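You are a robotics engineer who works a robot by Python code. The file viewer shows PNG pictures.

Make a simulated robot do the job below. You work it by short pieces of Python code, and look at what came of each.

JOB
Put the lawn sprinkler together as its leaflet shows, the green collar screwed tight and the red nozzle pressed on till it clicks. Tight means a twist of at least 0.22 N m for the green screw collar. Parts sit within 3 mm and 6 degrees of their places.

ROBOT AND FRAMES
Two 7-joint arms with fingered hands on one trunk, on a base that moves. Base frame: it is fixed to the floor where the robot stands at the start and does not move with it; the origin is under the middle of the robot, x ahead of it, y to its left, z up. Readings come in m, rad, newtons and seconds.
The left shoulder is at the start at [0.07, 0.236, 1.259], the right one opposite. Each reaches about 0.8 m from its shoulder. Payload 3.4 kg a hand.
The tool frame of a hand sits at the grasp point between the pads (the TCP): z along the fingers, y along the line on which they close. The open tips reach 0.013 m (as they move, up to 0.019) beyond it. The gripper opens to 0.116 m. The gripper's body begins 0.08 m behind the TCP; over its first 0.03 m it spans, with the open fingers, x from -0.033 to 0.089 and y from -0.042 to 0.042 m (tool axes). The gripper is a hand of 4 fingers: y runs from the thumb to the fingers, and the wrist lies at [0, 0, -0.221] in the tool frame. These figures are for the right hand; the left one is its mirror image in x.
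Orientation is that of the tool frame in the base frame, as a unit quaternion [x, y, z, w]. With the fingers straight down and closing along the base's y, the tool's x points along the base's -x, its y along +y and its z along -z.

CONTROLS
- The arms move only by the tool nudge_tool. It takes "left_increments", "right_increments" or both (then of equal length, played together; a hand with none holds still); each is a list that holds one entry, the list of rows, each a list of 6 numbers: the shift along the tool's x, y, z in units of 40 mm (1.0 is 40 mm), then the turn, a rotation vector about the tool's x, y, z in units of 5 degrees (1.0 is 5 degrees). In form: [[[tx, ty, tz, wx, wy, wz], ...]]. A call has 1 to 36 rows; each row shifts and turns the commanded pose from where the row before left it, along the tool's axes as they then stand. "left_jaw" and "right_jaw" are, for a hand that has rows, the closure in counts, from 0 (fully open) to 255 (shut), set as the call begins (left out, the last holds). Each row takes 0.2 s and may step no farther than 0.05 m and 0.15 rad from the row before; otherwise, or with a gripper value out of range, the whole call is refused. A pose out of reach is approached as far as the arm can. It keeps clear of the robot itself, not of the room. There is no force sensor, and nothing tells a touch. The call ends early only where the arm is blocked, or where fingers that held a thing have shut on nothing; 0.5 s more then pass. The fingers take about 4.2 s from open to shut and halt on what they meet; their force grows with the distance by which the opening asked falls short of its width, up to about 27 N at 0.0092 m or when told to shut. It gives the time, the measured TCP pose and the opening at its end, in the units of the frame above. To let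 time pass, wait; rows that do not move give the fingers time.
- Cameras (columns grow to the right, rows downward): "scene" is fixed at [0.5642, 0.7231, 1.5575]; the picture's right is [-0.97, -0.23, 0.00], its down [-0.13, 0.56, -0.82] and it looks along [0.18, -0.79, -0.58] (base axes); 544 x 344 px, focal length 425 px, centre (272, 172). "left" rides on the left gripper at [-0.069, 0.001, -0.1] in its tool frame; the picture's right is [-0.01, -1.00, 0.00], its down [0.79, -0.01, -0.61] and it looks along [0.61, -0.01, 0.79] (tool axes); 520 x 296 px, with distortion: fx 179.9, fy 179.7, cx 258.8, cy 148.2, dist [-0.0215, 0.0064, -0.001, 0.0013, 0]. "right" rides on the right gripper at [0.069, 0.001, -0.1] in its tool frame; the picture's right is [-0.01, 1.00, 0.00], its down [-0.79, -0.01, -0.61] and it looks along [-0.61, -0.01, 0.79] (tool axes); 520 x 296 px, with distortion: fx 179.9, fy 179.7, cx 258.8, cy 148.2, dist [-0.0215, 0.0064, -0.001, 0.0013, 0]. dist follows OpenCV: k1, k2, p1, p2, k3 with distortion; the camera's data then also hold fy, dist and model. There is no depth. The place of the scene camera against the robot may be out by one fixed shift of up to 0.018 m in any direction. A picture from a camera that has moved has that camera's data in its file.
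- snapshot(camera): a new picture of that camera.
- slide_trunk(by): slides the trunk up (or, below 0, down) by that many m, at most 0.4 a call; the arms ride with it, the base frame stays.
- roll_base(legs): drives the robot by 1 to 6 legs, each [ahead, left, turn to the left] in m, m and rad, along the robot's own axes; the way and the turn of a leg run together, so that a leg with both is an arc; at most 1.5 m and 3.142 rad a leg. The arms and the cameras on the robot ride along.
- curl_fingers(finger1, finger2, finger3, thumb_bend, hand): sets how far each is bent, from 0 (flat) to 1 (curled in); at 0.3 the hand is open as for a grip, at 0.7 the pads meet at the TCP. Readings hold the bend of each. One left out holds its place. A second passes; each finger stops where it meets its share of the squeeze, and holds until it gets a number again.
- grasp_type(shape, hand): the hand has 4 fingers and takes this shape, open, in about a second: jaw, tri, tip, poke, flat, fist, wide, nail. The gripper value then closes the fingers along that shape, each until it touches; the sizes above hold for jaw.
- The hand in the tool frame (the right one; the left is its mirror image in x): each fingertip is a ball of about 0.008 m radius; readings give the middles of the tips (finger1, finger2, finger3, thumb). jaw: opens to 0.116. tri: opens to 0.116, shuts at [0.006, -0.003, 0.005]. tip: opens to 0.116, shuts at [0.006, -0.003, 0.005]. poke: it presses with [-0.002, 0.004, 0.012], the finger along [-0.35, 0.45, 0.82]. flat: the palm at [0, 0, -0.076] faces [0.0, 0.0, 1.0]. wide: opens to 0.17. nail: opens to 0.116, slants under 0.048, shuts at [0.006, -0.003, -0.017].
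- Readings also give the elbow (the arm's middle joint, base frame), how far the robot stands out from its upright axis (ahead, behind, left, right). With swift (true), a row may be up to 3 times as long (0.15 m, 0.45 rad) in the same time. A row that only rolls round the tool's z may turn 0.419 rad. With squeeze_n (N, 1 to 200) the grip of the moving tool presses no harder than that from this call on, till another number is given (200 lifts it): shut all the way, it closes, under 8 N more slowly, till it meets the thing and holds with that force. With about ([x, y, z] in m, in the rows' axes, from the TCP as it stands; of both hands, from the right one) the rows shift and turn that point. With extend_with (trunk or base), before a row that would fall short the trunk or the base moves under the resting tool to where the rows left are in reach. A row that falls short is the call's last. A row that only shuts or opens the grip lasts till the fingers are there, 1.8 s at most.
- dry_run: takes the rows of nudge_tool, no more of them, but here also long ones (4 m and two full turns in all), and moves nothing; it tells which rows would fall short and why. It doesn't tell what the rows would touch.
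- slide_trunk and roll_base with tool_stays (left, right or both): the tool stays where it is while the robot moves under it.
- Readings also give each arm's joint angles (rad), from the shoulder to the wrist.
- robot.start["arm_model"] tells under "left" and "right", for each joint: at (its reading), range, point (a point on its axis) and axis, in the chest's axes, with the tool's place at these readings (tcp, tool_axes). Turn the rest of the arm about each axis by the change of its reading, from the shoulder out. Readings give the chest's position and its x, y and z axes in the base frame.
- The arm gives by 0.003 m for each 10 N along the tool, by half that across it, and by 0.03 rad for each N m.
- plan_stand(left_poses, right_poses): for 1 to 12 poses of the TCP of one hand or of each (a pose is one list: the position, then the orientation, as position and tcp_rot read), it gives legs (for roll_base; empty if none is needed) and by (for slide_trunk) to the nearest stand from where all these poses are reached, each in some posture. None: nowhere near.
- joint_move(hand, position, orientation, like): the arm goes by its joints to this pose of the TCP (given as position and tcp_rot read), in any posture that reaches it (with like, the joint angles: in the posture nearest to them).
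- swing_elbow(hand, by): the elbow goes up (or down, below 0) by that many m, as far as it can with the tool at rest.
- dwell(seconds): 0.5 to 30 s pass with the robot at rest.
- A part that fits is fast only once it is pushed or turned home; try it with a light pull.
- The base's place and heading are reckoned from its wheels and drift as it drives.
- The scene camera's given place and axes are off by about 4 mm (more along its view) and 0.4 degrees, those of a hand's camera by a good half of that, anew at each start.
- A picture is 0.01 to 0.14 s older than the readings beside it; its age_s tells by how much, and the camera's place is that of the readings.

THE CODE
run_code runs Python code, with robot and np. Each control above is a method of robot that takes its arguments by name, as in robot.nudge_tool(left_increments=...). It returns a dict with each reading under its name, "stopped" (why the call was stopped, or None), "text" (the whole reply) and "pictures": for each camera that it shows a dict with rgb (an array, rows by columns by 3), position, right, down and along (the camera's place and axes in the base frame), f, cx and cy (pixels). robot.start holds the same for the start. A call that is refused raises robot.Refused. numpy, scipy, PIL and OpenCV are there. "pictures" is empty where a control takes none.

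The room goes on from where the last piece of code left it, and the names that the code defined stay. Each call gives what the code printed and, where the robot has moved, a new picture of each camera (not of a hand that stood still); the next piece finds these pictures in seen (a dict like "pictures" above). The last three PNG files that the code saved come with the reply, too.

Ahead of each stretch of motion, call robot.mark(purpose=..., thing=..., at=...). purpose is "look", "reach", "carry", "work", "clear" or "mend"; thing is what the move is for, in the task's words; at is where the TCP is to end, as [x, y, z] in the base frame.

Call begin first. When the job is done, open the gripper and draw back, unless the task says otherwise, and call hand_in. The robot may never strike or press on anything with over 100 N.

Request:
begin()

```text
The code runs in /workdir/runs/start0.
clock: 0.0
left_position: [0.4512, -0.0107, 1.1656]
left_tcp_rot: [0.0, 1.0, 0.0, 0.0]
left_width: 0.1161
left_shape: jaw
left_bend: [0.3, 0.3, 0.3, 0.3]
left_fingertips: [[-0.0198, 0.0661, 0.0052], [0.019, 0.0656, 0.0055], [0.0191, -0.0655, 0.0048], [-0.0191, -0.0656, 0.0054]]
left_joint angles: [1.726, 0.206, -1.36, 1.461, -1.442, 1.826, -0.284]
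left_elbow: [0.3406, 0.2656, 1.3069]
right_position: [0.3086, -0.4597, 1.1697]
right_tcp_rot: [0.0, 1.0, 0.001, -0.001]
right_width: 0.1158
right_shape: jaw
right_bend: [0.3, 0.3, 0.3, 0.3]
right_fingertips: [[0.019, 0.0663, 0.0055], [-0.0192, 0.0651, 0.005], [-0.0193, -0.0659, 0.0053], [0.019, -0.0663, 0.0053]]
right_joint angles: [0.686, 2.152, -0.541, 2.051, -1.077, 1.56, 1.707]
right_elbow: [-0.003, -0.4735, 1.3837]
trunk travel left (down, up): [-0.766, 0.174]
robot x, y, heading: [0.0023, -0.0033, 0.004]
stands out: [0.547, 0.263, 0.328, 0.543]
chest position: [0.003, -0.0025, 1.259]
chest axes: [[1.0, 0.0, -0.002], [0.0, 1.0, 0.0016], [0.002, -0.0016, 1.0]]
at 0 s; pictures: scene, right, left
```

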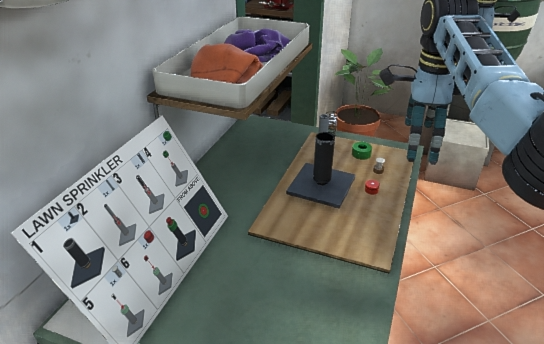

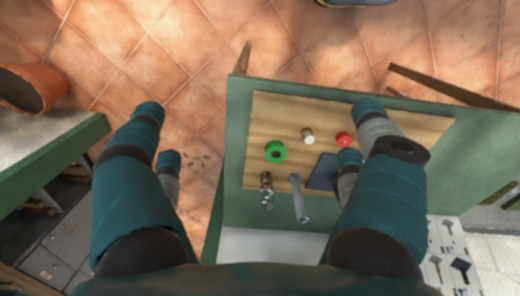

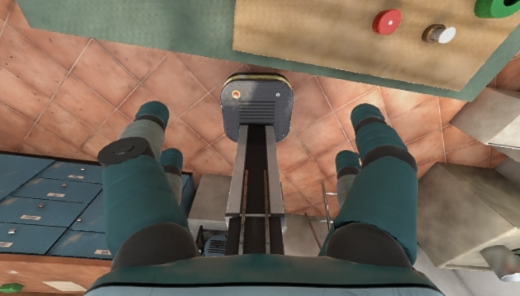

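```python
from PIL import Image
import cv2, pprint
s=robot.start
print(s.keys())
P=s['pictures']
for k,v in P.items():
    print(k,{a:(b if a!='rgb' else b.shape) for a,b in v.items()})
def up(img,box,k,name):
    im=Image.fromarray(np.asarray(img).astype(np.uint8)).crop(box)
    im=im.resize((int(im.width*k),int(im.height*k)),Image.BICUBIC); im.save(name)
up(P['scene']['rgb'],(0,105,240,344),5,'a.png')
up(P['scene']['rgb'],(270,100,430,220),7,'b.png')
up(P['right']['rgb'],(220,70,520,296),4,'c.png')
pprint.pprint(s['arm_model'])
```

```text
dict_keys(['stopped', 'text', 'clock', 'left_position', 'left_tcp_rot', 'left_width', 'left_shape', 'left_bend', 'left_fingertips', 'left_joint angles', 'left_elbow', 'right_position', 'right_tcp_rot', 'right_width', 'right_shape', 'right_bend', 'right_fingertips', 'right_joint angles', 'right_elbow', 'trunk travel left (down, up)', 'robot x, y, heading', 'stands out', 'chest position', 'chest axes', 'pictures', 'arm_model'])
scene {'position': array([0.5642, 0.7231, 1.5575]), 'right': array([-0.974 , -0.2266,  0.    ]), 'down': array([-0.1312,  0.564 , -0.8153]), 'along': array([ 0.1848, -0.7941, -0.579 ]), 'f': 425.1, 'cx': 272.0, 'cy': 172.0, 'age_s': 0.11, 'rgb': (344, 544, 3)}
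right {'position': array([ 0.2383, -0.4572,  1.2685]), 'right': array([0.0093, 1.    , 0.0012]), 'down': array([ 0.7957, -0.0081,  0.6055]), 'along': array([ 0.6055, -0.0047, -0.7958]), 'f': 179.9, 'cx': 258.8, 'cy': 148.2, 'fy': 179.7, 'dist': array([-0.0215,  0.0064, -0.001 ,  0.0013,  0.    ]), 'model': 'radial', 'age_s': 0.117, 'rgb': (296, 520, 3)}
left {'position': array([ 0.522 , -0.0095,  1.2654]), 'right': array([ 0.0073, -1.    , -0.0017]), 'down': array([-0.7941, -0.0068,  0.6077]), 'along': array([-0.6077, -0.0031, -0.7941]), 'f': 179.9, 'cx': 258.8, 'cy': 148.2, 'fy': 179.7, 'dist': array([-0.0215,  0.0064, -0.001 ,  0.0013,  0.    ]), 'model': 'radial', 'age_s': 0.106, 'rgb': (296, 520, 3)}
{'left': {'at': [1.727,
                 0.20665,
                 -1.35961,
                 1.46049,
                 -1.44251,
                 1.82631,
                 -0.28449],
          'axis': [[0.0, -1.0, 0.0016],
                   [-0.1575, 0.0015, 0.9875],
                   [-0.9665, -0.2054, -0.1539],
                   [0.1965, -0.2066, -0.9585],
                   [-0.2705, 0.9282, -0.2555],
                   [0.9598, 0.2805, 0.0028],
                   [-0.0035, 0.0021, 1.0]],
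          'point': [[0.0674, 0.1711, 0.0],
                    [0.0674, 0.238, -0.0001],
                    [0.1467, 0.2549, 0.0125],
                    [0.3365, 0.2668, 0.0488],
                    [0.3898, 0.1855, 0.0773],
                    [0.4456, -0.006, 0.13],
                    [0.4458, -0.0061, 0.075]],
          'range': [[-1.15192, 2.96706],
                    [-0.40143, 2.56563],
                    [-2.56563, 2.56563],
                    [0.03491, 2.51327],
                    [-2.86234, 2.86234],
                    [-2.00713, 2.00713],
                    [-3.00197, 3.00197]],
          'slides': [False, False, False, False, False, False, False],
          'tcp': [0.4464, -0.0065, -0.0914],
          'tool_axes': [[-1.0, 0.0001, -0.0035],
                        [0.0001, 1.0, -0.0021],
                        [0.0035, -0.0021, -1.0]]},
 'right': {'at': [0.68644,
                  2.15217,
                  -0.54053,
                  2.05146,
                  -1.07757,
                  1.56015,
                  1.70711],
           'axis': [[0.0, -1.0, 0.0016],
                    [-0.7722, -0.001, -0.6353],
                    [-0.3489, -0.8351, 0.4254],
                    [-0.0578, 0.4722, 0.8796],
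                    [0.9907, 0.1358, -0.0078],
                    [-0.1358, 0.9907, -0.0025],
                    [0.0031, -0.0021, -1.0]],
           'point': [[0.0674, -0.1672, 0.0005],
                     [0.0674, -0.2341, 0.0006],
                     [0.0388, -0.3026, 0.0355],
                     [-0.0012, -0.4706, 0.123],
                     [0.0986, -0.4824, 0.1359],
                     [0.303, -0.4544, 0.1343],
                     [0.3032, -0.4545, 0.0793]],
           'range': [[-1.15192, 2.96706],
                     [-0.40143, 2.56563],
                     [-2.56563, 2.56563],
                     [0.03491, 2.51327],
                     [-2.86234, 2.86234],
                     [-2.00713, 2.00713],
                     [-3.00197, 3.00197]],
           'slides': [False, False, False, False, False, False, False],
           'tcp': [0.3037, -0.4548, -0.0871],
           'tool_axes': [[-1.0, 0.0, -0.0031],
                         [0.0, 1.0, -0.0021],
                         [0.0031, -0.0021, -1.0]]}}
at 0 s; pictures: a.png, b.png, c.png
```

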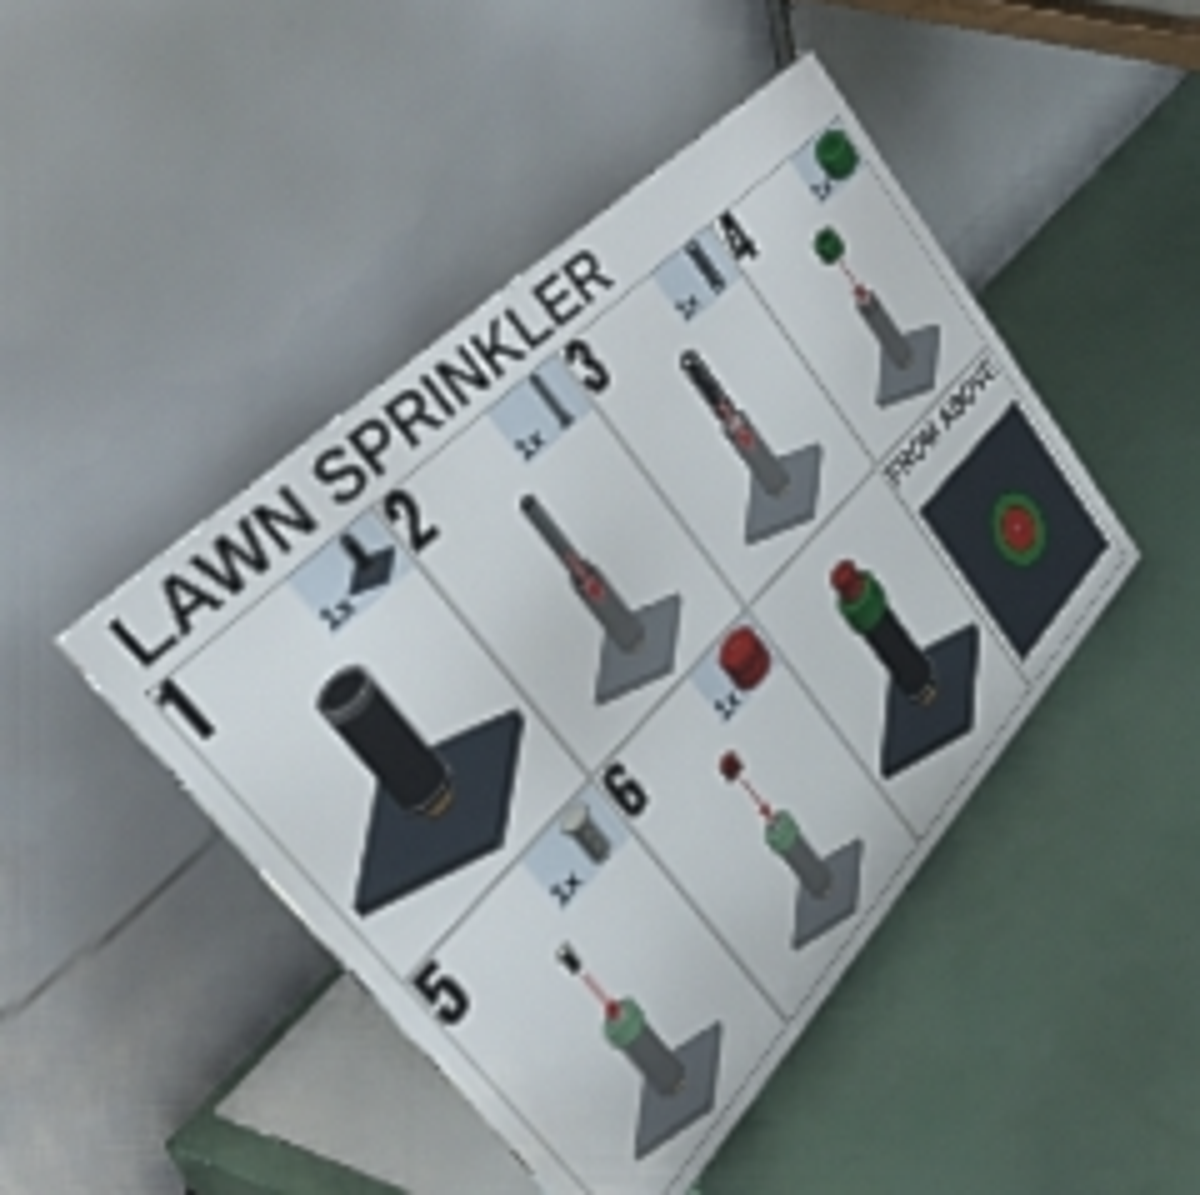

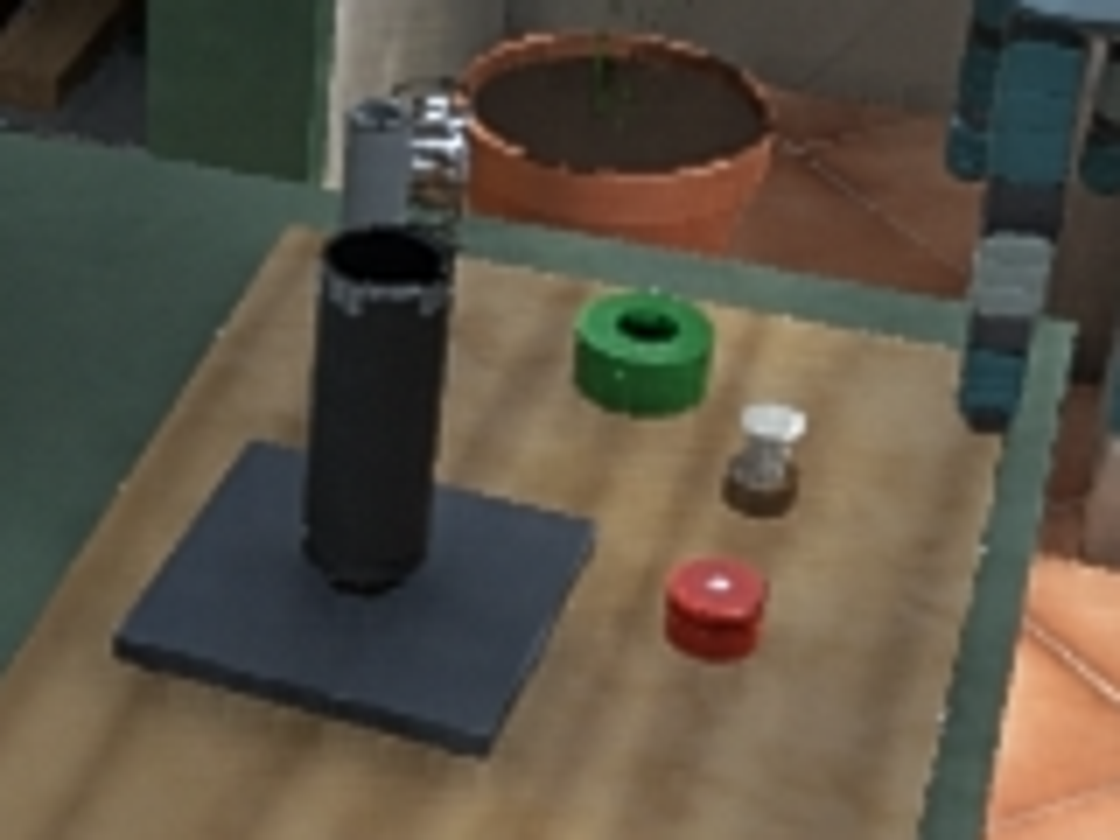

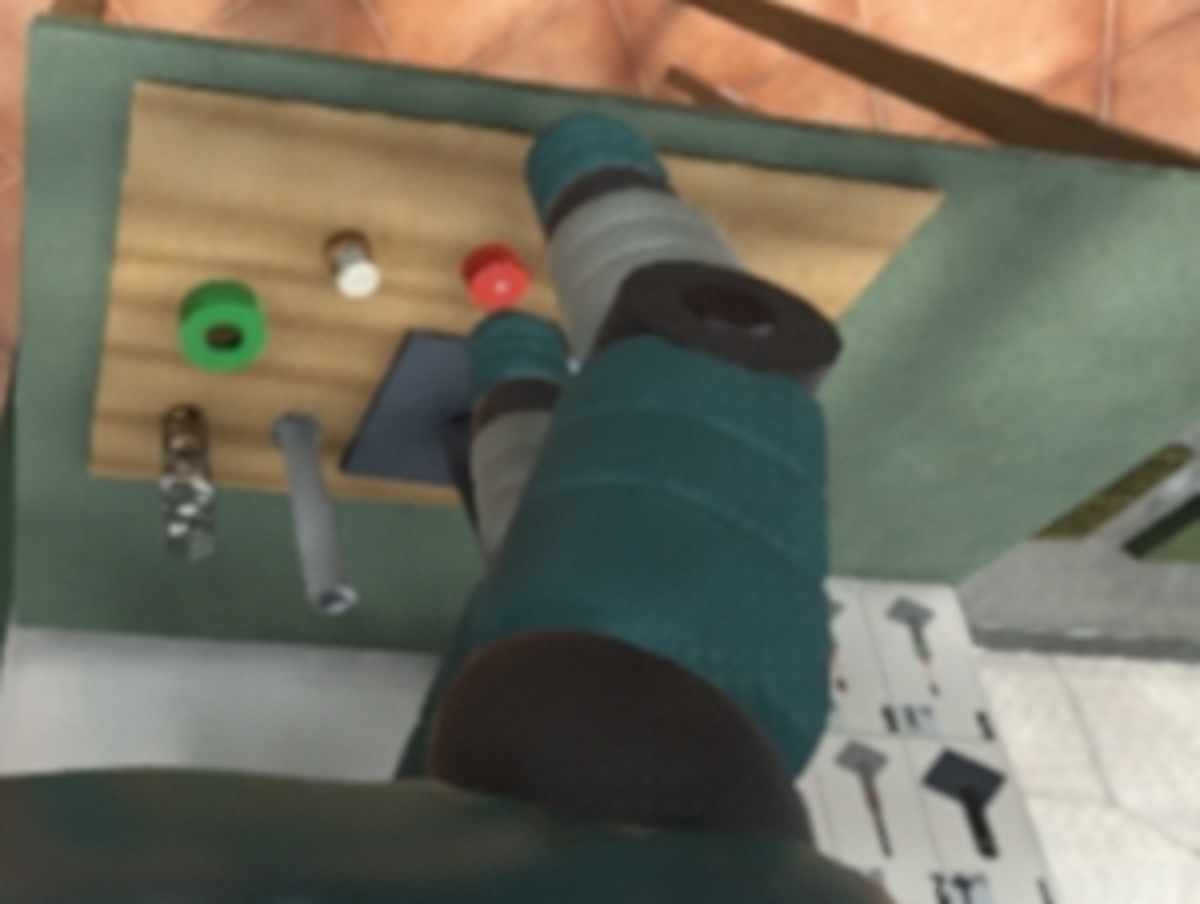

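```python
ims=[robot.snapshot(camera='scene')['pictures']['scene']['rgb'].astype(float) for i in range(6)]
print([np.abs(ims[0]-i).mean() for i in ims])
sc=np.mean(ims,0)
src=np.float32([[55/5,105+637/5],[810/5,105+53/5],[1142/5,105+553/5],[ 128,363]])-0.5
dst=np.float32([[0,0],[1500,0],[1500,1050],[0,1050]])
H=cv2.getPerspectiveTransform(src,dst)
w=cv2.warpPerspective(sc.astype(np.uint8),H,(1500,1050),flags=cv2.INTER_CUBIC)
Image.fromarray(w).save('a.png')
up(P['left']['rgb'],(340,0,520,100),6,'b.png')
up(sc,(305,105,395,205),11,'c.png')
```

```text
[np.float64(0.0), np.float64(0.7996661964204287), np.float64(0.7993811987004104), np.float64(0.800453502621979), np.float64(0.8003323785909713), np.float64(0.7992618559051528)]
at 0 s; pictures: a.png, b.png, c.png
```

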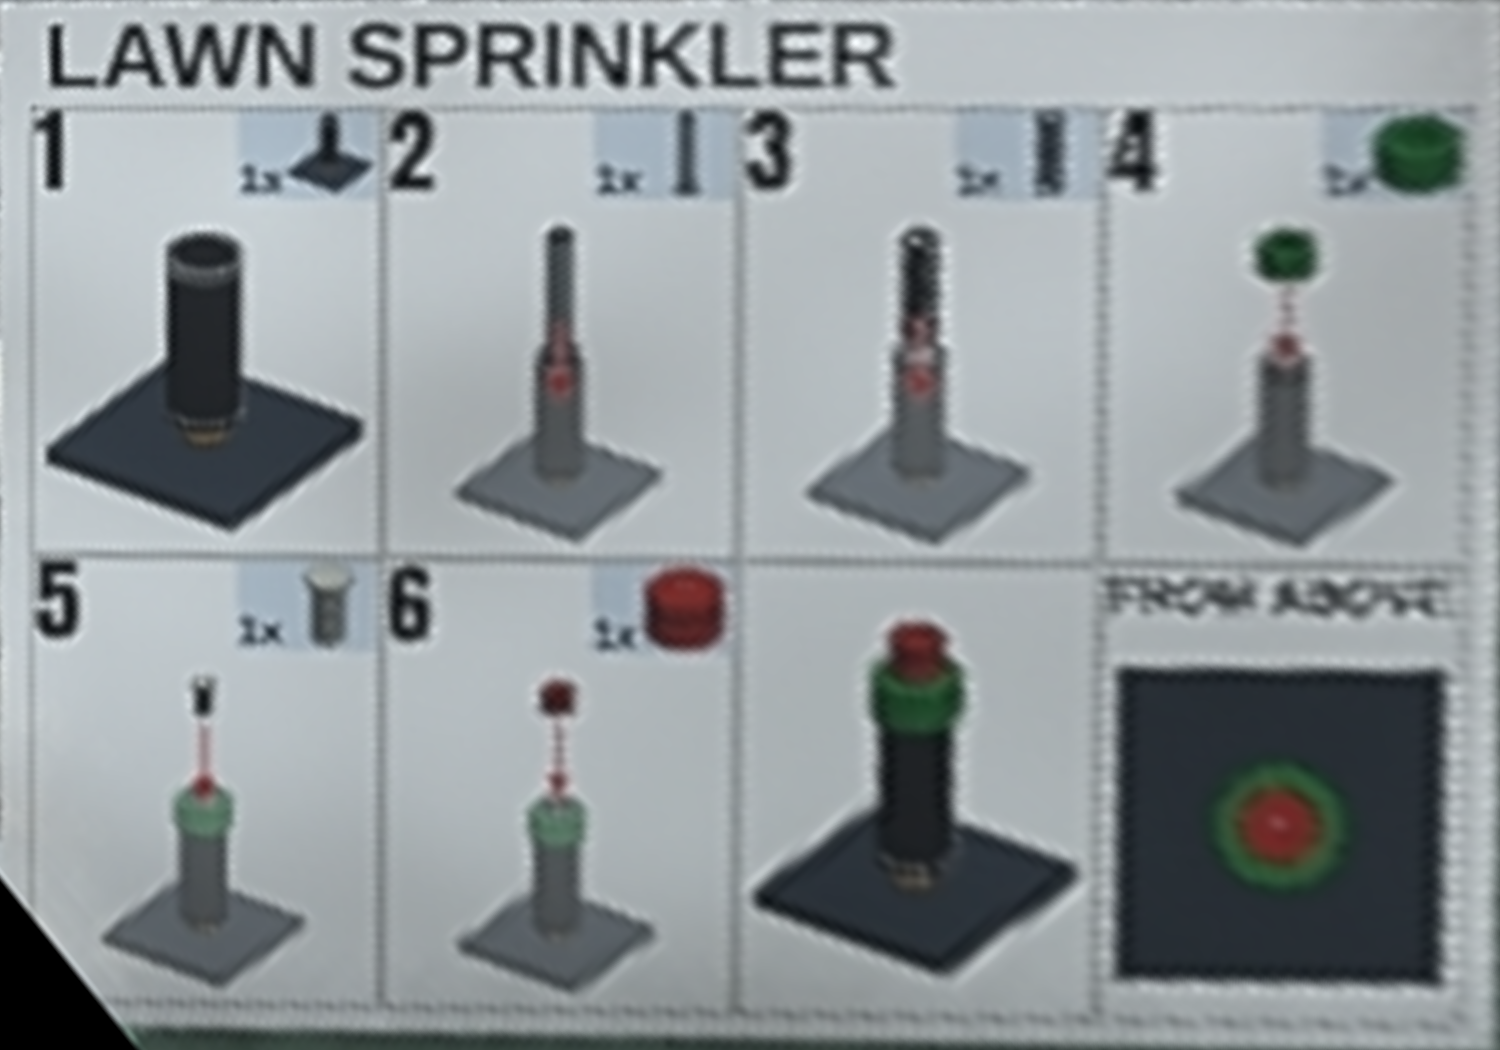

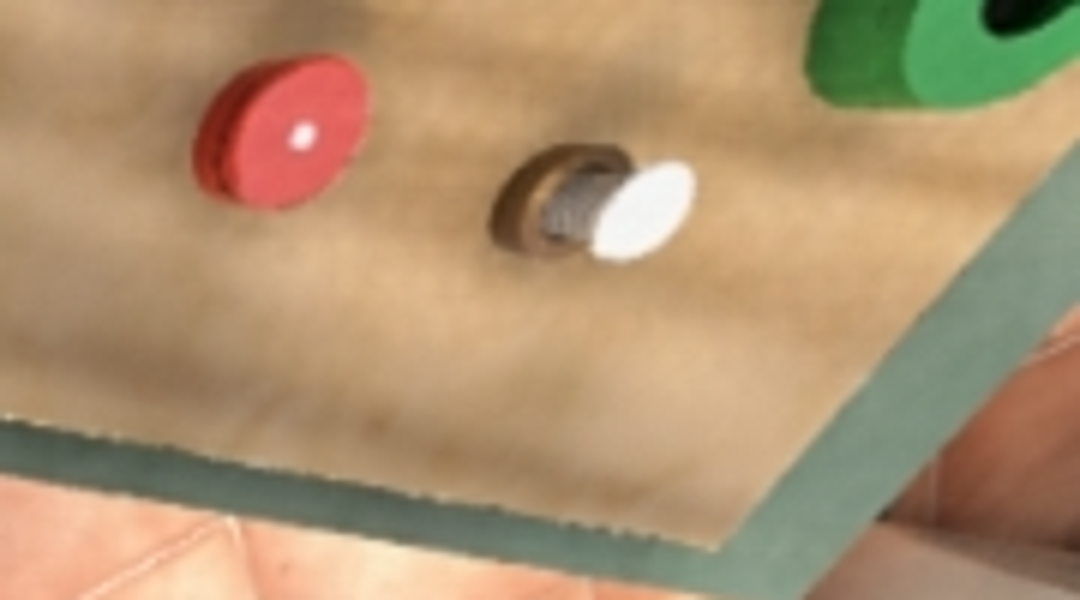

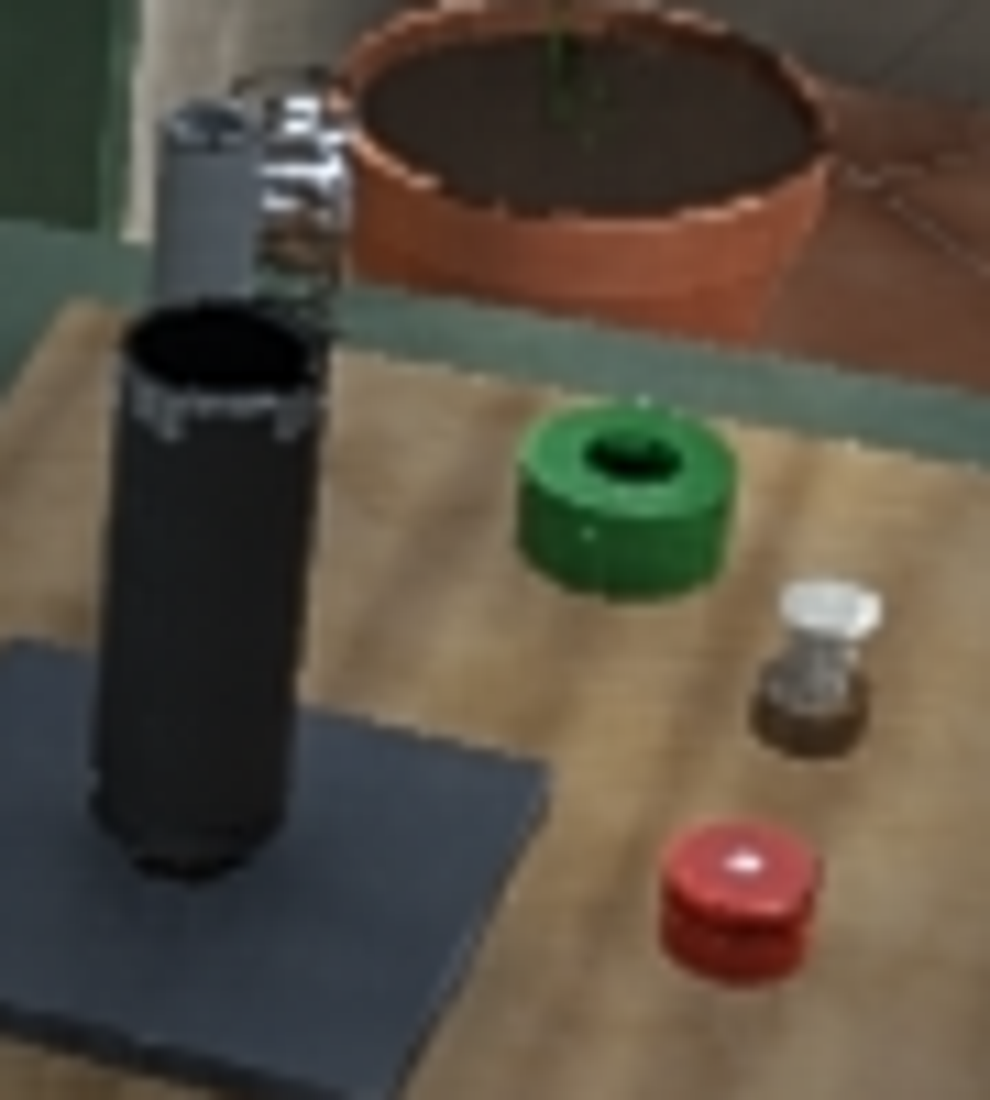

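```python
from scipy.spatial.transform import Rotation as Rot, Slerp
from scipy.optimize import least_squares
np.set_printoptions(precision=4,suppress=True,linewidth=150)
def camR(c):
    M=np.array([c['right'],c['down'],c['along']],float).T
    u,_,vt=np.linalg.svd(M); return u@vt
def K(c): return np.array([[c['f'],0,c['cx']],[0,c.get('fy',c['f']),c['cy']],[0,0,1.]])
def ray(c,uv):
    d=np.array(c.get('dist',np.zeros(5)),float)
    p=cv2.undistortPoints(np.array([[uv]],float),K(c),d)[0,0]
    v=camR(c)@np.array([p[0],p[1],1.]); return np.array(c['position'],float),v/np.linalg.norm(v)
def proj(c,X):
    X=np.atleast_2d(np.array(X,float)); Y=(X-np.array(c['position']))@camR(c)
    p,_=cv2.projectPoints(Y,np.zeros(3),np.zeros(3),K(c),np.array(c.get('dist',np.zeros(5)),float))
    return p[:,0]
def tri(obs):
    A=np.zeros((3,3));b=np.zeros(3);rs=[ray(c,uv) for c,uv in obs]
    for o,v in rs:
        M=np.eye(3)-np.outer(v,v);A+=M;b+=M@o
    X=np.linalg.solve(A,b)
    return X,np.array([np.linalg.norm(np.cross(X-o,v)) for o,v in rs])
def onz(c,uv,z):
    o,v=ray(c,uv); return o+v*(z-o[2])/v[2]
S0,R0,L0=P['scene'],P['right'],P['left']
F={'noz':[(S0,(372.6,183.3)),(R0,(345.25,141.75)),(L0,(390.5,22.7))],
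'fil':[(S0,(380.5,160.1)),(R0,(309.5,139.75)),(L0,(447.3,35.2))],
'col':[(S0,(362.5,146.6)),(R0,(276,153.75))],
'ris':[(S0,(324.1,116.3)),(R0,(303.75,219.75))],
'spr':[(S0,(331.5,113.5)),(R0,(267.5,205))],
'b_far_r':[(S0,(270+293/7,100+226/7)),(R0,(220+90/4,70+474/4))],
'b_near_r':[(L0,(340+718/6,549/6)),(R0,(220+136/4,70+82/4))],
'b_near_l':[(S0,(390.5,269)),(L0,(233,51)),(R0,(220+945/4,70+192/4))],
'pl_far_r':[(S0,(270+250/7,100+441/7)),(R0,(220+345/4,70+470/4))],
'pl_near_r':[(S0,(270+596/7,100+522/7)),(R0,(220+416/4,70+336/4))],
}
for k,o in F.items():
    print(k,*tri(o), tri(o[1:]) if len(o)>2 else '')
```

```text
noz [ 0.5101 -0.2329  0.8791] [0.0093 0.0047 0.0081] (array([ 0.5087, -0.2358,  0.8893]), array([0.0005, 0.0005]))
fil [ 0.4936 -0.3322  0.8927] [0.01   0.0042 0.0084] (array([ 0.4925, -0.3341,  0.9025]), array([0.0006, 0.0006]))
col [ 0.5496 -0.4097  0.8764] [0.0059 0.0059] 
ris [ 0.6664 -0.341   1.0041] [0.008 0.008] 
spr [ 0.6536 -0.4343  0.967 ] [0.0081 0.0081] 
b_far_r [ 0.7203 -0.5142  0.8503] [0.0101 0.0101] 
b_near_r [ 0.3812 -0.469   0.8634] [0. 0.] 
b_near_l [0.4575 0.0484 0.8545] [0.0039 0.0048 0.0039] (array([0.4573, 0.0433, 0.8624]), array([0.0014, 0.0014]))
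pl_far_r [ 0.705  -0.2999  0.8656] [0.0062 0.0062] 
pl_near_r [ 0.5608 -0.2709  0.8663] [0.0055 0.0055]
at 0 s; pictures: none, as the robot has not moved
```

```python
def adj(c,p):
    d=dict(c); Rm=Rot.from_rotvec(p[3:6]).as_matrix()@camR(c)
    d['position']=np.array(c['position'])+p[:3]; d['right'],d['down'],d['along']=Rm.T
    return d
keys=[k for k in F if k!='spr']
def res(x):
    cs={id(S0):adj(S0,x[0:6]),id(R0):adj(R0,x[6:12]),id(L0):adj(L0,x[12:18])}
    r=list(x[0:3]/0.012)+list(x[3:6]/0.005)+list(x[6:9]/0.002)+list(x[9:12]/0.004)+list(x[12:15]/0.002)+list(x[15:18]/0.004)
    for i,k in enumerate(keys):
        X=x[18+3*i:21+3*i]
        for c,uv in F[k]: r+=list((proj(cs[id(c)],X)[0]-uv)/0.6)
    zs=[x[18+3*keys.index(k)+2] for k in ('b_far_r','b_near_r','b_near_l')]
    r+=[(zs[0]-zs[1])/0.0003,(zs[2]-zs[1])/0.0003]
    return np.array(r)
x0=np.concatenate([np.zeros(18)]+[tri(F[k])[0] for k in keys])
so=least_squares(res,x0); x=so.x
print(x[:18].reshape(3,6),so.cost)
for i,k in enumerate(keys): print(k,x[18+3*i:21+3*i])
SC=x[:6].copy(); S1=adj(S0,SC); R1=adj(R0,x[6:12])
print('spr',tri([(S1,(331.5,113.5)),(R1,(267.5,205))]))
zb=x[18+3*keys.index('b_near_l')+2]
cs=[(270+250/7,100+441/7),(270+596/7,100+522/7),(270+489/7,100+738/7),(270+114/7,100+640/7)]
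pl=np.array([onz(S1,u,zb+0.009) for u in cs]);print(pl,pl.mean(0),np.linalg.norm(pl-np.roll(pl,1,0),axis=1))
for z in (0.97,0.98,0.99,1.0,1.01): print(z,onz(S1,(305+221/11,105+348/11),z))
print('riser base',onz(R1,(220+296/4,70+432/4),zb),'spring base',onz(R1,(220+185/4,70+422/4),zb))
```

```text
[[ 0.001  -0.001   0.0141 -0.0052 -0.0008 -0.0005]
 [ 0.0005 -0.0001 -0.0003  0.0006 -0.0002 -0.0021]
 [-0.0005  0.0001 -0.0001 -0.0001  0.0011  0.0016]] 3.1589847610899233
noz [ 0.5088 -0.236   0.8889]
fil [ 0.4925 -0.3344  0.9025]
col [ 0.5456 -0.4139  0.8915]
ris [ 0.6633 -0.3469  1.0152]
b_far_r [ 0.7164 -0.5169  0.8642]
b_near_r [ 0.3812 -0.4688  0.8642]
b_near_l [0.4574 0.0421 0.8642]
pl_far_r [ 0.7019 -0.3062  0.8778]
pl_near_r [ 0.5574 -0.2783  0.8796]
spr (array([ 0.6501, -0.4384,  0.9794]), array([0.0003, 0.0003]))
[[ 0.7035 -0.3142  0.8732]
 [ 0.5574 -0.2878  0.8732]
 [ 0.5861 -0.1406  0.8732]
 [ 0.732  -0.167   0.8732]] [ 0.6448 -0.2274  0.8732] [0.1499 0.1484 0.15   0.1483]
0.97 [ 0.6531 -0.3135  0.97  ]
0.98 [ 0.6517 -0.2962  0.98  ]
0.99 [ 0.6502 -0.279   0.99  ]
1.0 [ 0.6487 -0.2618  1.    ]
1.01 [ 0.6473 -0.2446  1.01  ]
riser base [ 0.6692 -0.3476  0.8642] spring base [ 0.6564 -0.4375  0.8642]
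at 0 s; pictures: none, as the robot has not moved
```

```python
AM=s['arm_model']
def fk(hand,q,chest=np.array([0.003,-0.0025,1.259]),cax=np.eye(3)):
    m=AM[hand]; Rm=np.eye(3); t=np.zeros(3); pts=[]
    for a,p,q0,qi in zip(m['axis'],m['point'],m['at'],q):
        a=np.array(a)/np.linalg.norm(a);p=np.array(p)
        pts.append(Rm@p+t)
        Ri=Rot.from_rotvec(a*(qi-q0)).as_matrix()
        t=t+Rm@(p-Ri@p); Rm=Rm@Ri
    return chest+cax@(Rm@np.array(m['tcp'])+t), cax@Rm@np.array(m['tool_axes']).T, chest+np.array(pts)@cax.T
def ik(hand,p,Rm,q0,chest,w=0.01):
    rg=np.array(AM[hand]['range']); q0=np.clip(q0,rg[:,0]+0.02,rg[:,1]-0.02)
    def f(q):
        a,b,_=fk(hand,q,chest)
        return np.concatenate([(a-p)*10,Rot.from_matrix(b@Rm.T).as_rotvec(),w*(q-q0)])
    so=least_squares(f,q0,bounds=(rg[:,0],rg[:,1])); return so.x,np.linalg.norm(so.fun[:6])
DOWN=np.diag([-1.,1,-1])
def ori(yaw=0,tilt=0,roll=0):
    # tool z leans by tilt towards the heading yaw; roll about the tool z (deg)
    return Rot.from_euler('z',yaw,degrees=True).as_matrix()@Rot.from_euler('y',-tilt,degrees=True).as_matrix()@DOWN@Rot.from_euler('z',roll,degrees=True).as_matrix()
print(ori(0,30))
for dx in (0.13,0.17):
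  ch=np.array([0.003+dx,-0.0025,1.259]); q=np.array(s['right_joint angles'])
  for n,p in [('ris',(0.667,-0.347,1.01)),('hi',(0.645,-0.22,1.19)),('body',(0.645,-0.22,1.03)),('spr',(0.653,-0.438,0.975)),('col',(0.546,-0.414,0.885)),('fil',(0.4925,-0.334,0.9)),('noz',(0.509,-0.236,0.88))]:
    q,e=ik('right',np.array(p),DOWN,q,ch); print(dx,n,q,round(e,4),fk('right',q,ch)[2][3])
  for yaw in (-45,-70,-90):
    for tilt,roll in ((65,0),(65,180),(85,180)):
      q,e=ik('left',np.array([0.645,-0.22,0.94]),ori(yaw,tilt,roll),np.array(s['left_joint angles']),ch); print('  L',yaw,tilt,roll,q,round(e,4),fk('left',q,ch)[2][3])
for u in [(237,120),(195,165)]: print(onz(S1,u,0.86))
for u in [(223,226),(328,234),(430,214),(458,216)]: print(onz(R1,u,0.86))
for z in (1.12,1.15,1.18): print([onz(S1,u,z) for u in [(148,97),(246,114),(312,45)]])
up(sc,(130,0,340,140),5,'a.png'); up(sc,(370,0,544,210),5,'b.png')
```

```text
[[-0.866  0.     0.5  ]
 [ 0.     1.     0.   ]
 [-0.5    0.    -0.866]]
0.13 ris [ 1.1403  0.9049 -1.0216  1.3901 -1.8645  1.7171  1.9621] 0.0003 [ 0.3778 -0.4366  1.1953]
0.13 hi [ 1.6229  0.6909 -1.1694  1.4516 -1.5793  2.0071  2.3384] 0.0001 [ 0.4271 -0.3905  1.2833]
0.13 body [ 1.3443  0.7873 -1.2935  1.5929 -1.726   1.6885  2.3454] 0.0001 [ 0.4094 -0.4109  1.2202]
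0.13 spr [ 1.2467  1.0718 -1.2991  1.2663 -1.7106  1.5123  1.7487] 0.0001 [ 0.35   -0.4636  1.2181]
0.13 col [ 1.0281  1.3585 -1.431   1.7345 -1.7508  1.2061  1.9718] 0.0001 [ 0.2756 -0.498   1.2194]
0.13 fil [ 1.0103  1.4191 -1.4475  2.1013 -1.8686  1.2461  2.2967] 0.0001 [ 0.2612 -0.5027  1.2262]
0.13 noz [ 1.0101  1.101  -1.4755  2.0616 -1.9884  1.3365  2.5687] 0.0001 [ 0.3284 -0.4677  1.1831]
  L -45 65 0 [ 0.1655 -0.4014 -0.5338  1.3091 -2.8623  0.5544 -2.107 ] 0.1047 [0.2657 0.1148 1.0206]
  L -45 65 180 [ 0.1653 -0.4014 -0.534   1.3092 -2.8623  0.5542  1.0343] 0.1049 [0.2657 0.1148 1.0205]
  L -45 85 180 [ 0.2965 -0.1733 -0.8872  1.1725 -1.3187 -0.0984 -0.1207] 0.0003 [0.2957 0.166  1.0105]
  L -70 65 0 [ 1.2467  0.0339 -1.897   1.1684 -2.2353  0.014  -1.0896] 0.0004 [0.4577 0.2175 1.1633]
  L -70 65 180 [ 0.6513 -0.043  -0.9952  1.1678 -2.0616  0.5495  0.9363] 0.0006 [0.3782 0.1994 1.0522]
  L -70 85 180 [ 0.5232 -0.0971 -0.8775  0.9793 -1.0972  0.4507 -0.188 ] 0.0002 [0.3516 0.1867 1.0344]
  L -90 65 0 [ 0.8782 -0.1516 -1.0205  0.7275 -1.3707  0.8334 -2.9346] 0.0008 [0.4155 0.1698 1.1006]
  L -90 65 180 [ 0.9312 -0.1244 -1.1604  0.7268 -1.2059  0.7824  0.1849] 0.0001 [0.4226 0.1753 1.1085]
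  L -90 85 180 [ 0.8945 -0.3379 -0.8204  0.2057 -0.9055  1.0225 -0.4719] 0.0247 [0.4087 0.1248 1.1175]
0.17 ris [ 1.0324  1.034  -0.9504  1.6114 -1.8307  1.7233  2.0446] 0.0002 [ 0.3864 -0.4598  1.1925]
0.17 hi [ 1.6154  0.7986 -1.1611  1.6593 -1.4921  2.0071  2.4561] 0.0002 [ 0.4493 -0.4141  1.281 ]
0.17 body [ 1.3382  0.8983 -1.3123  1.7964 -1.6926  1.6756  2.444 ] 0.0001 [ 0.429  -0.4333  1.2231]
0.17 spr [ 1.2322  1.2311 -1.3364  1.4901 -1.6729  1.4778  1.8215] 0.0001 [ 0.3534 -0.4852  1.2275]
0.17 col [ 1.0361  1.4861 -1.5     1.8902 -1.7678  1.1499  2.0151] 0.0001 [ 0.2859 -0.5067  1.2355]
0.17 fil [ 1.0162  1.5365 -1.5194  2.2426 -1.9123  1.1964  2.3413] 0.0001 [ 0.2735 -0.509   1.2413]
0.17 noz [ 1.0067  1.188  -1.5385  2.2092 -2.0404  1.3101  2.6508] 0.0001 [ 0.3498 -0.4797  1.1921]
  L -45 65 0 [ 1.7229 -0.4014 -2.4079  1.4561 -2.8623  0.7627  0.663 ] 0.123 [0.4851 0.1111 1.2755]
  L -45 65 180 [-0.0058 -0.4014 -0.5593  1.4543 -2.8623  0.5589  0.9472] 0.1338 [0.2637 0.1142 1.0132]
  L -45 85 180 [ 0.2468 -0.0862 -1.0125  1.3203 -1.1961 -0.2172 -0.1961] 0.0003 [0.3217 0.1873 1.0006]
  L -70 65 0 [ 1.0542  0.1339 -1.668   1.3624 -2.4737  0.2077 -1.1153] 0.0003 [0.4783 0.2436 1.1211]
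  L -70 65 180 [ 0.4458 -0.0604 -0.8735  1.3622 -2.3092  0.6582  0.9853] 0.0006 [0.3746 0.1967 1.022 ]
  L -70 85 180 [ 0.4414  0.0017 -0.9742  1.1943 -1.1611  0.3368 -0.0781] 0.0002 [0.3722 0.2119 1.0187]
  L -90 65 0 [ 0.7967 -0.0113 -1.1202  1.0471 -1.4597  0.735  -2.7308] 0.0007 [0.4448 0.2063 1.0772]
  L -90 65 180 [ 0.8747  0.02   -1.2574  1.0468 -1.2996  0.6604  0.3866] 0.0002 [0.4566 0.2135 1.0904]
  L -90 85 180 [ 0.6672 -0.1118 -0.9373  0.7805 -0.9881  0.8473 -0.2534] 0.0001 [0.4207 0.1817 1.0583]
[ 0.9865 -0.5479  0.86  ]
[ 1.026  -0.2483  0.86  ]
[ 0.9677 -0.6187  0.86  ]
[ 1.044 -0.152  0.86 ]
[0.8945 0.2281 0.86  ]
[0.9119 0.3533 0.86  ]
[array([ 1.0814, -0.1487,  1.12  ]), array([ 0.8209, -0.1163,  1.12  ]), array([ 0.7459, -0.6261,  1.12  ])]
[array([ 1.0471, -0.0909,  1.15  ]), array([ 0.8039, -0.0607,  1.15  ]), array([ 0.7339, -0.5365,  1.15  ])]
[array([ 1.0128, -0.033 ,  1.18  ]), array([ 0.787, -0.005,  1.18 ]), array([ 0.7219, -0.447 ,  1.18  ])]
at 0 s; pictures: a.png, b.png
```

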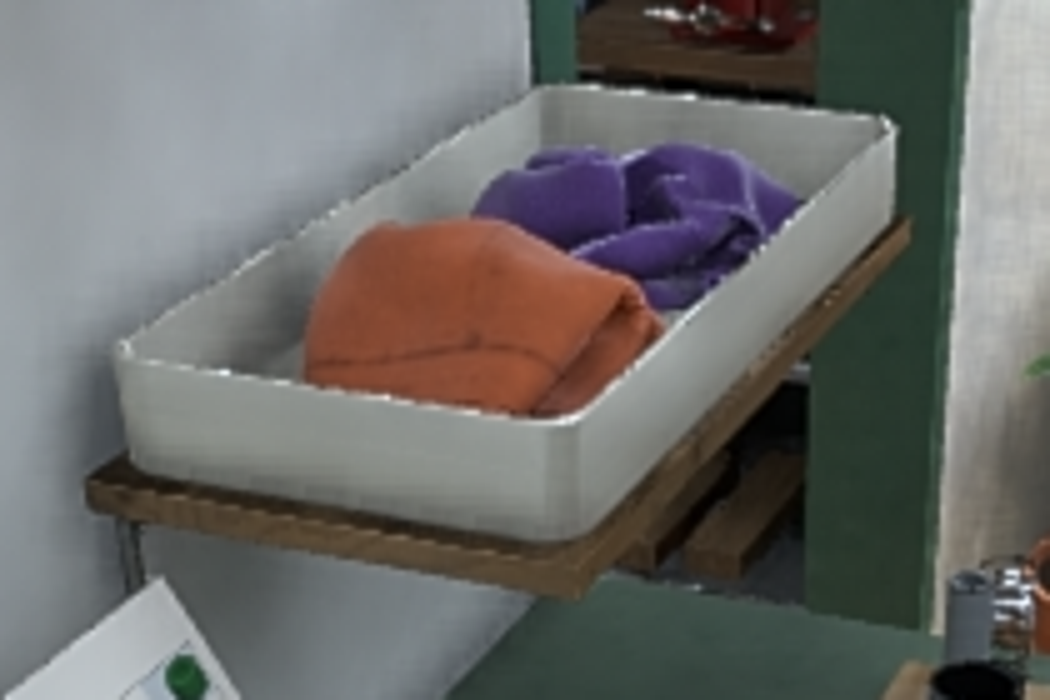

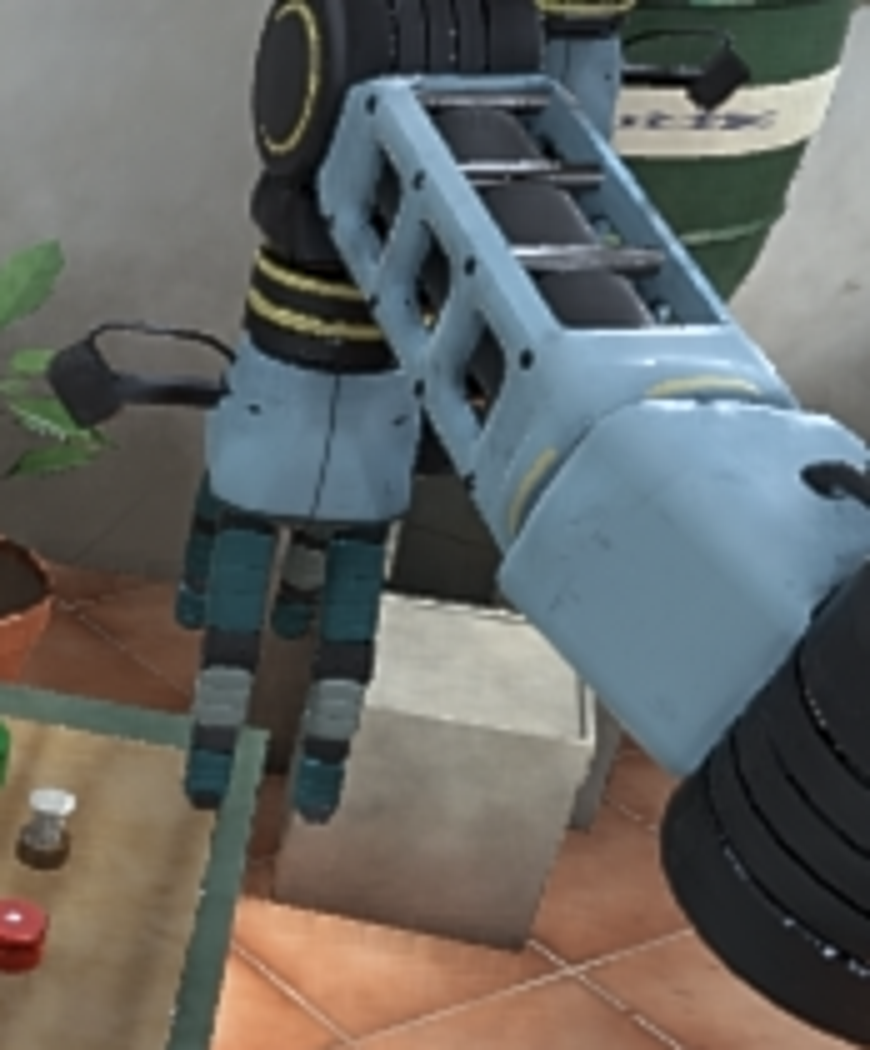

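```python
robot.mark(purpose='reach',thing='grey riser of the lawn sprinkler',at=[0.469,-0.46,1.17])
r=robot.roll_base(legs=[[0.16,0,0]])
print(r['text'])
```

```text
clock: 2.4
left_position: [0.6097, -0.0089, 1.1662]
left_tcp_rot: [0.0, 1.0, 0.0, 0.0]
left_width: 0.1161
left_shape: jaw
left_bend: [0.3, 0.3, 0.3, 0.3]
left_fingertips: [[-0.0198, 0.0661, 0.0052], [0.019, 0.0656, 0.0055], [0.0191, -0.0655, 0.0048], [-0.0191, -0.0656, 0.0054]]
left_joint angles: [1.728, 0.206, -1.36, 1.459, -1.442, 1.827, -0.284]
left_elbow: [0.5006, 0.2653, 1.3072]
right_position: [0.467, -0.4565, 1.1699]
right_tcp_rot: [-0.001, 1.0, 0.001, 0.0]
right_width: 0.1158
right_shape: jaw
right_bend: [0.3, 0.3, 0.3, 0.3]
right_fingertips: [[0.019, 0.0663, 0.0055], [-0.0192, 0.0651, 0.005], [-0.0193, -0.0659, 0.0053], [0.019, -0.0663, 0.0053]]
right_joint angles: [0.686, 2.152, -0.541, 2.051, -1.077, 1.56, 1.705]
right_elbow: [0.1608, -0.4744, 1.382]
trunk travel left (down, up): [-0.766, 0.174]
robot x, y, heading: [0.1554, 0.0058, 0.003]
stands out: [0.546, 0.263, 0.328, 0.543]
chest position: [0.1619, -0.0007, 1.2585]
chest axes: [[1.0, 0.0009, -0.0011], [-0.0009, 1.0, 0.0014], [0.0011, -0.0014, 1.0]]
at 2 s; pictures: scene, right, left
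```

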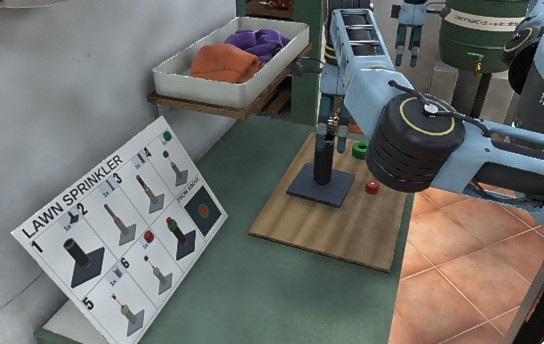

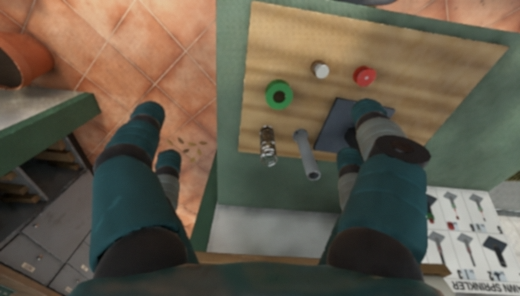

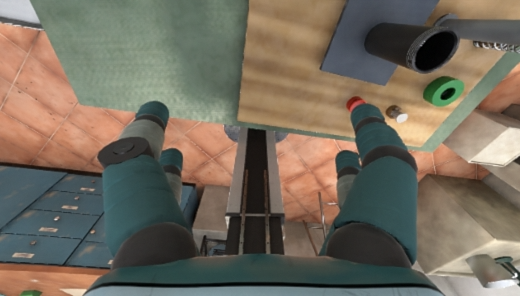

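```python
def snap(cam,n=4):
    rs=[robot.snapshot(camera=cam)['pictures'][cam] for i in range(n)]
    c=dict(rs[-1]); c['rgb']=np.mean([x['rgb'].astype(float) for x in rs],0); return c
R2=snap('right');L2=snap('left');S2=snap('scene')
for c in (R2,L2): print(c['position'],c['right'],c['down'],c['along'])
def upg(img,box,k,name,g=1.0):
    up(255*(np.clip(img,0,255)/255.)**g,box,k,name)
upg(R2['rgb'],(230,40,400,190),7,'a.png')
upg(L2['rgb'],(310,0,520,140),7,'b.png',0.7)
upg(R2['rgb'],(180,200,520,296),4,'c.png',0.7)
```

```text
[ 0.3978 -0.4558  1.2676] [0.009  1.     0.0016] [ 0.7963 -0.008   0.6049] [ 0.6049 -0.0041 -0.7963]
[ 0.6793 -0.0073  1.2671] [ 0.0098 -1.     -0.0017] [-0.7941 -0.0088  0.6077] [-0.6077 -0.0046 -0.7941]
at 2 s; pictures: a.png, b.png, c.png
```

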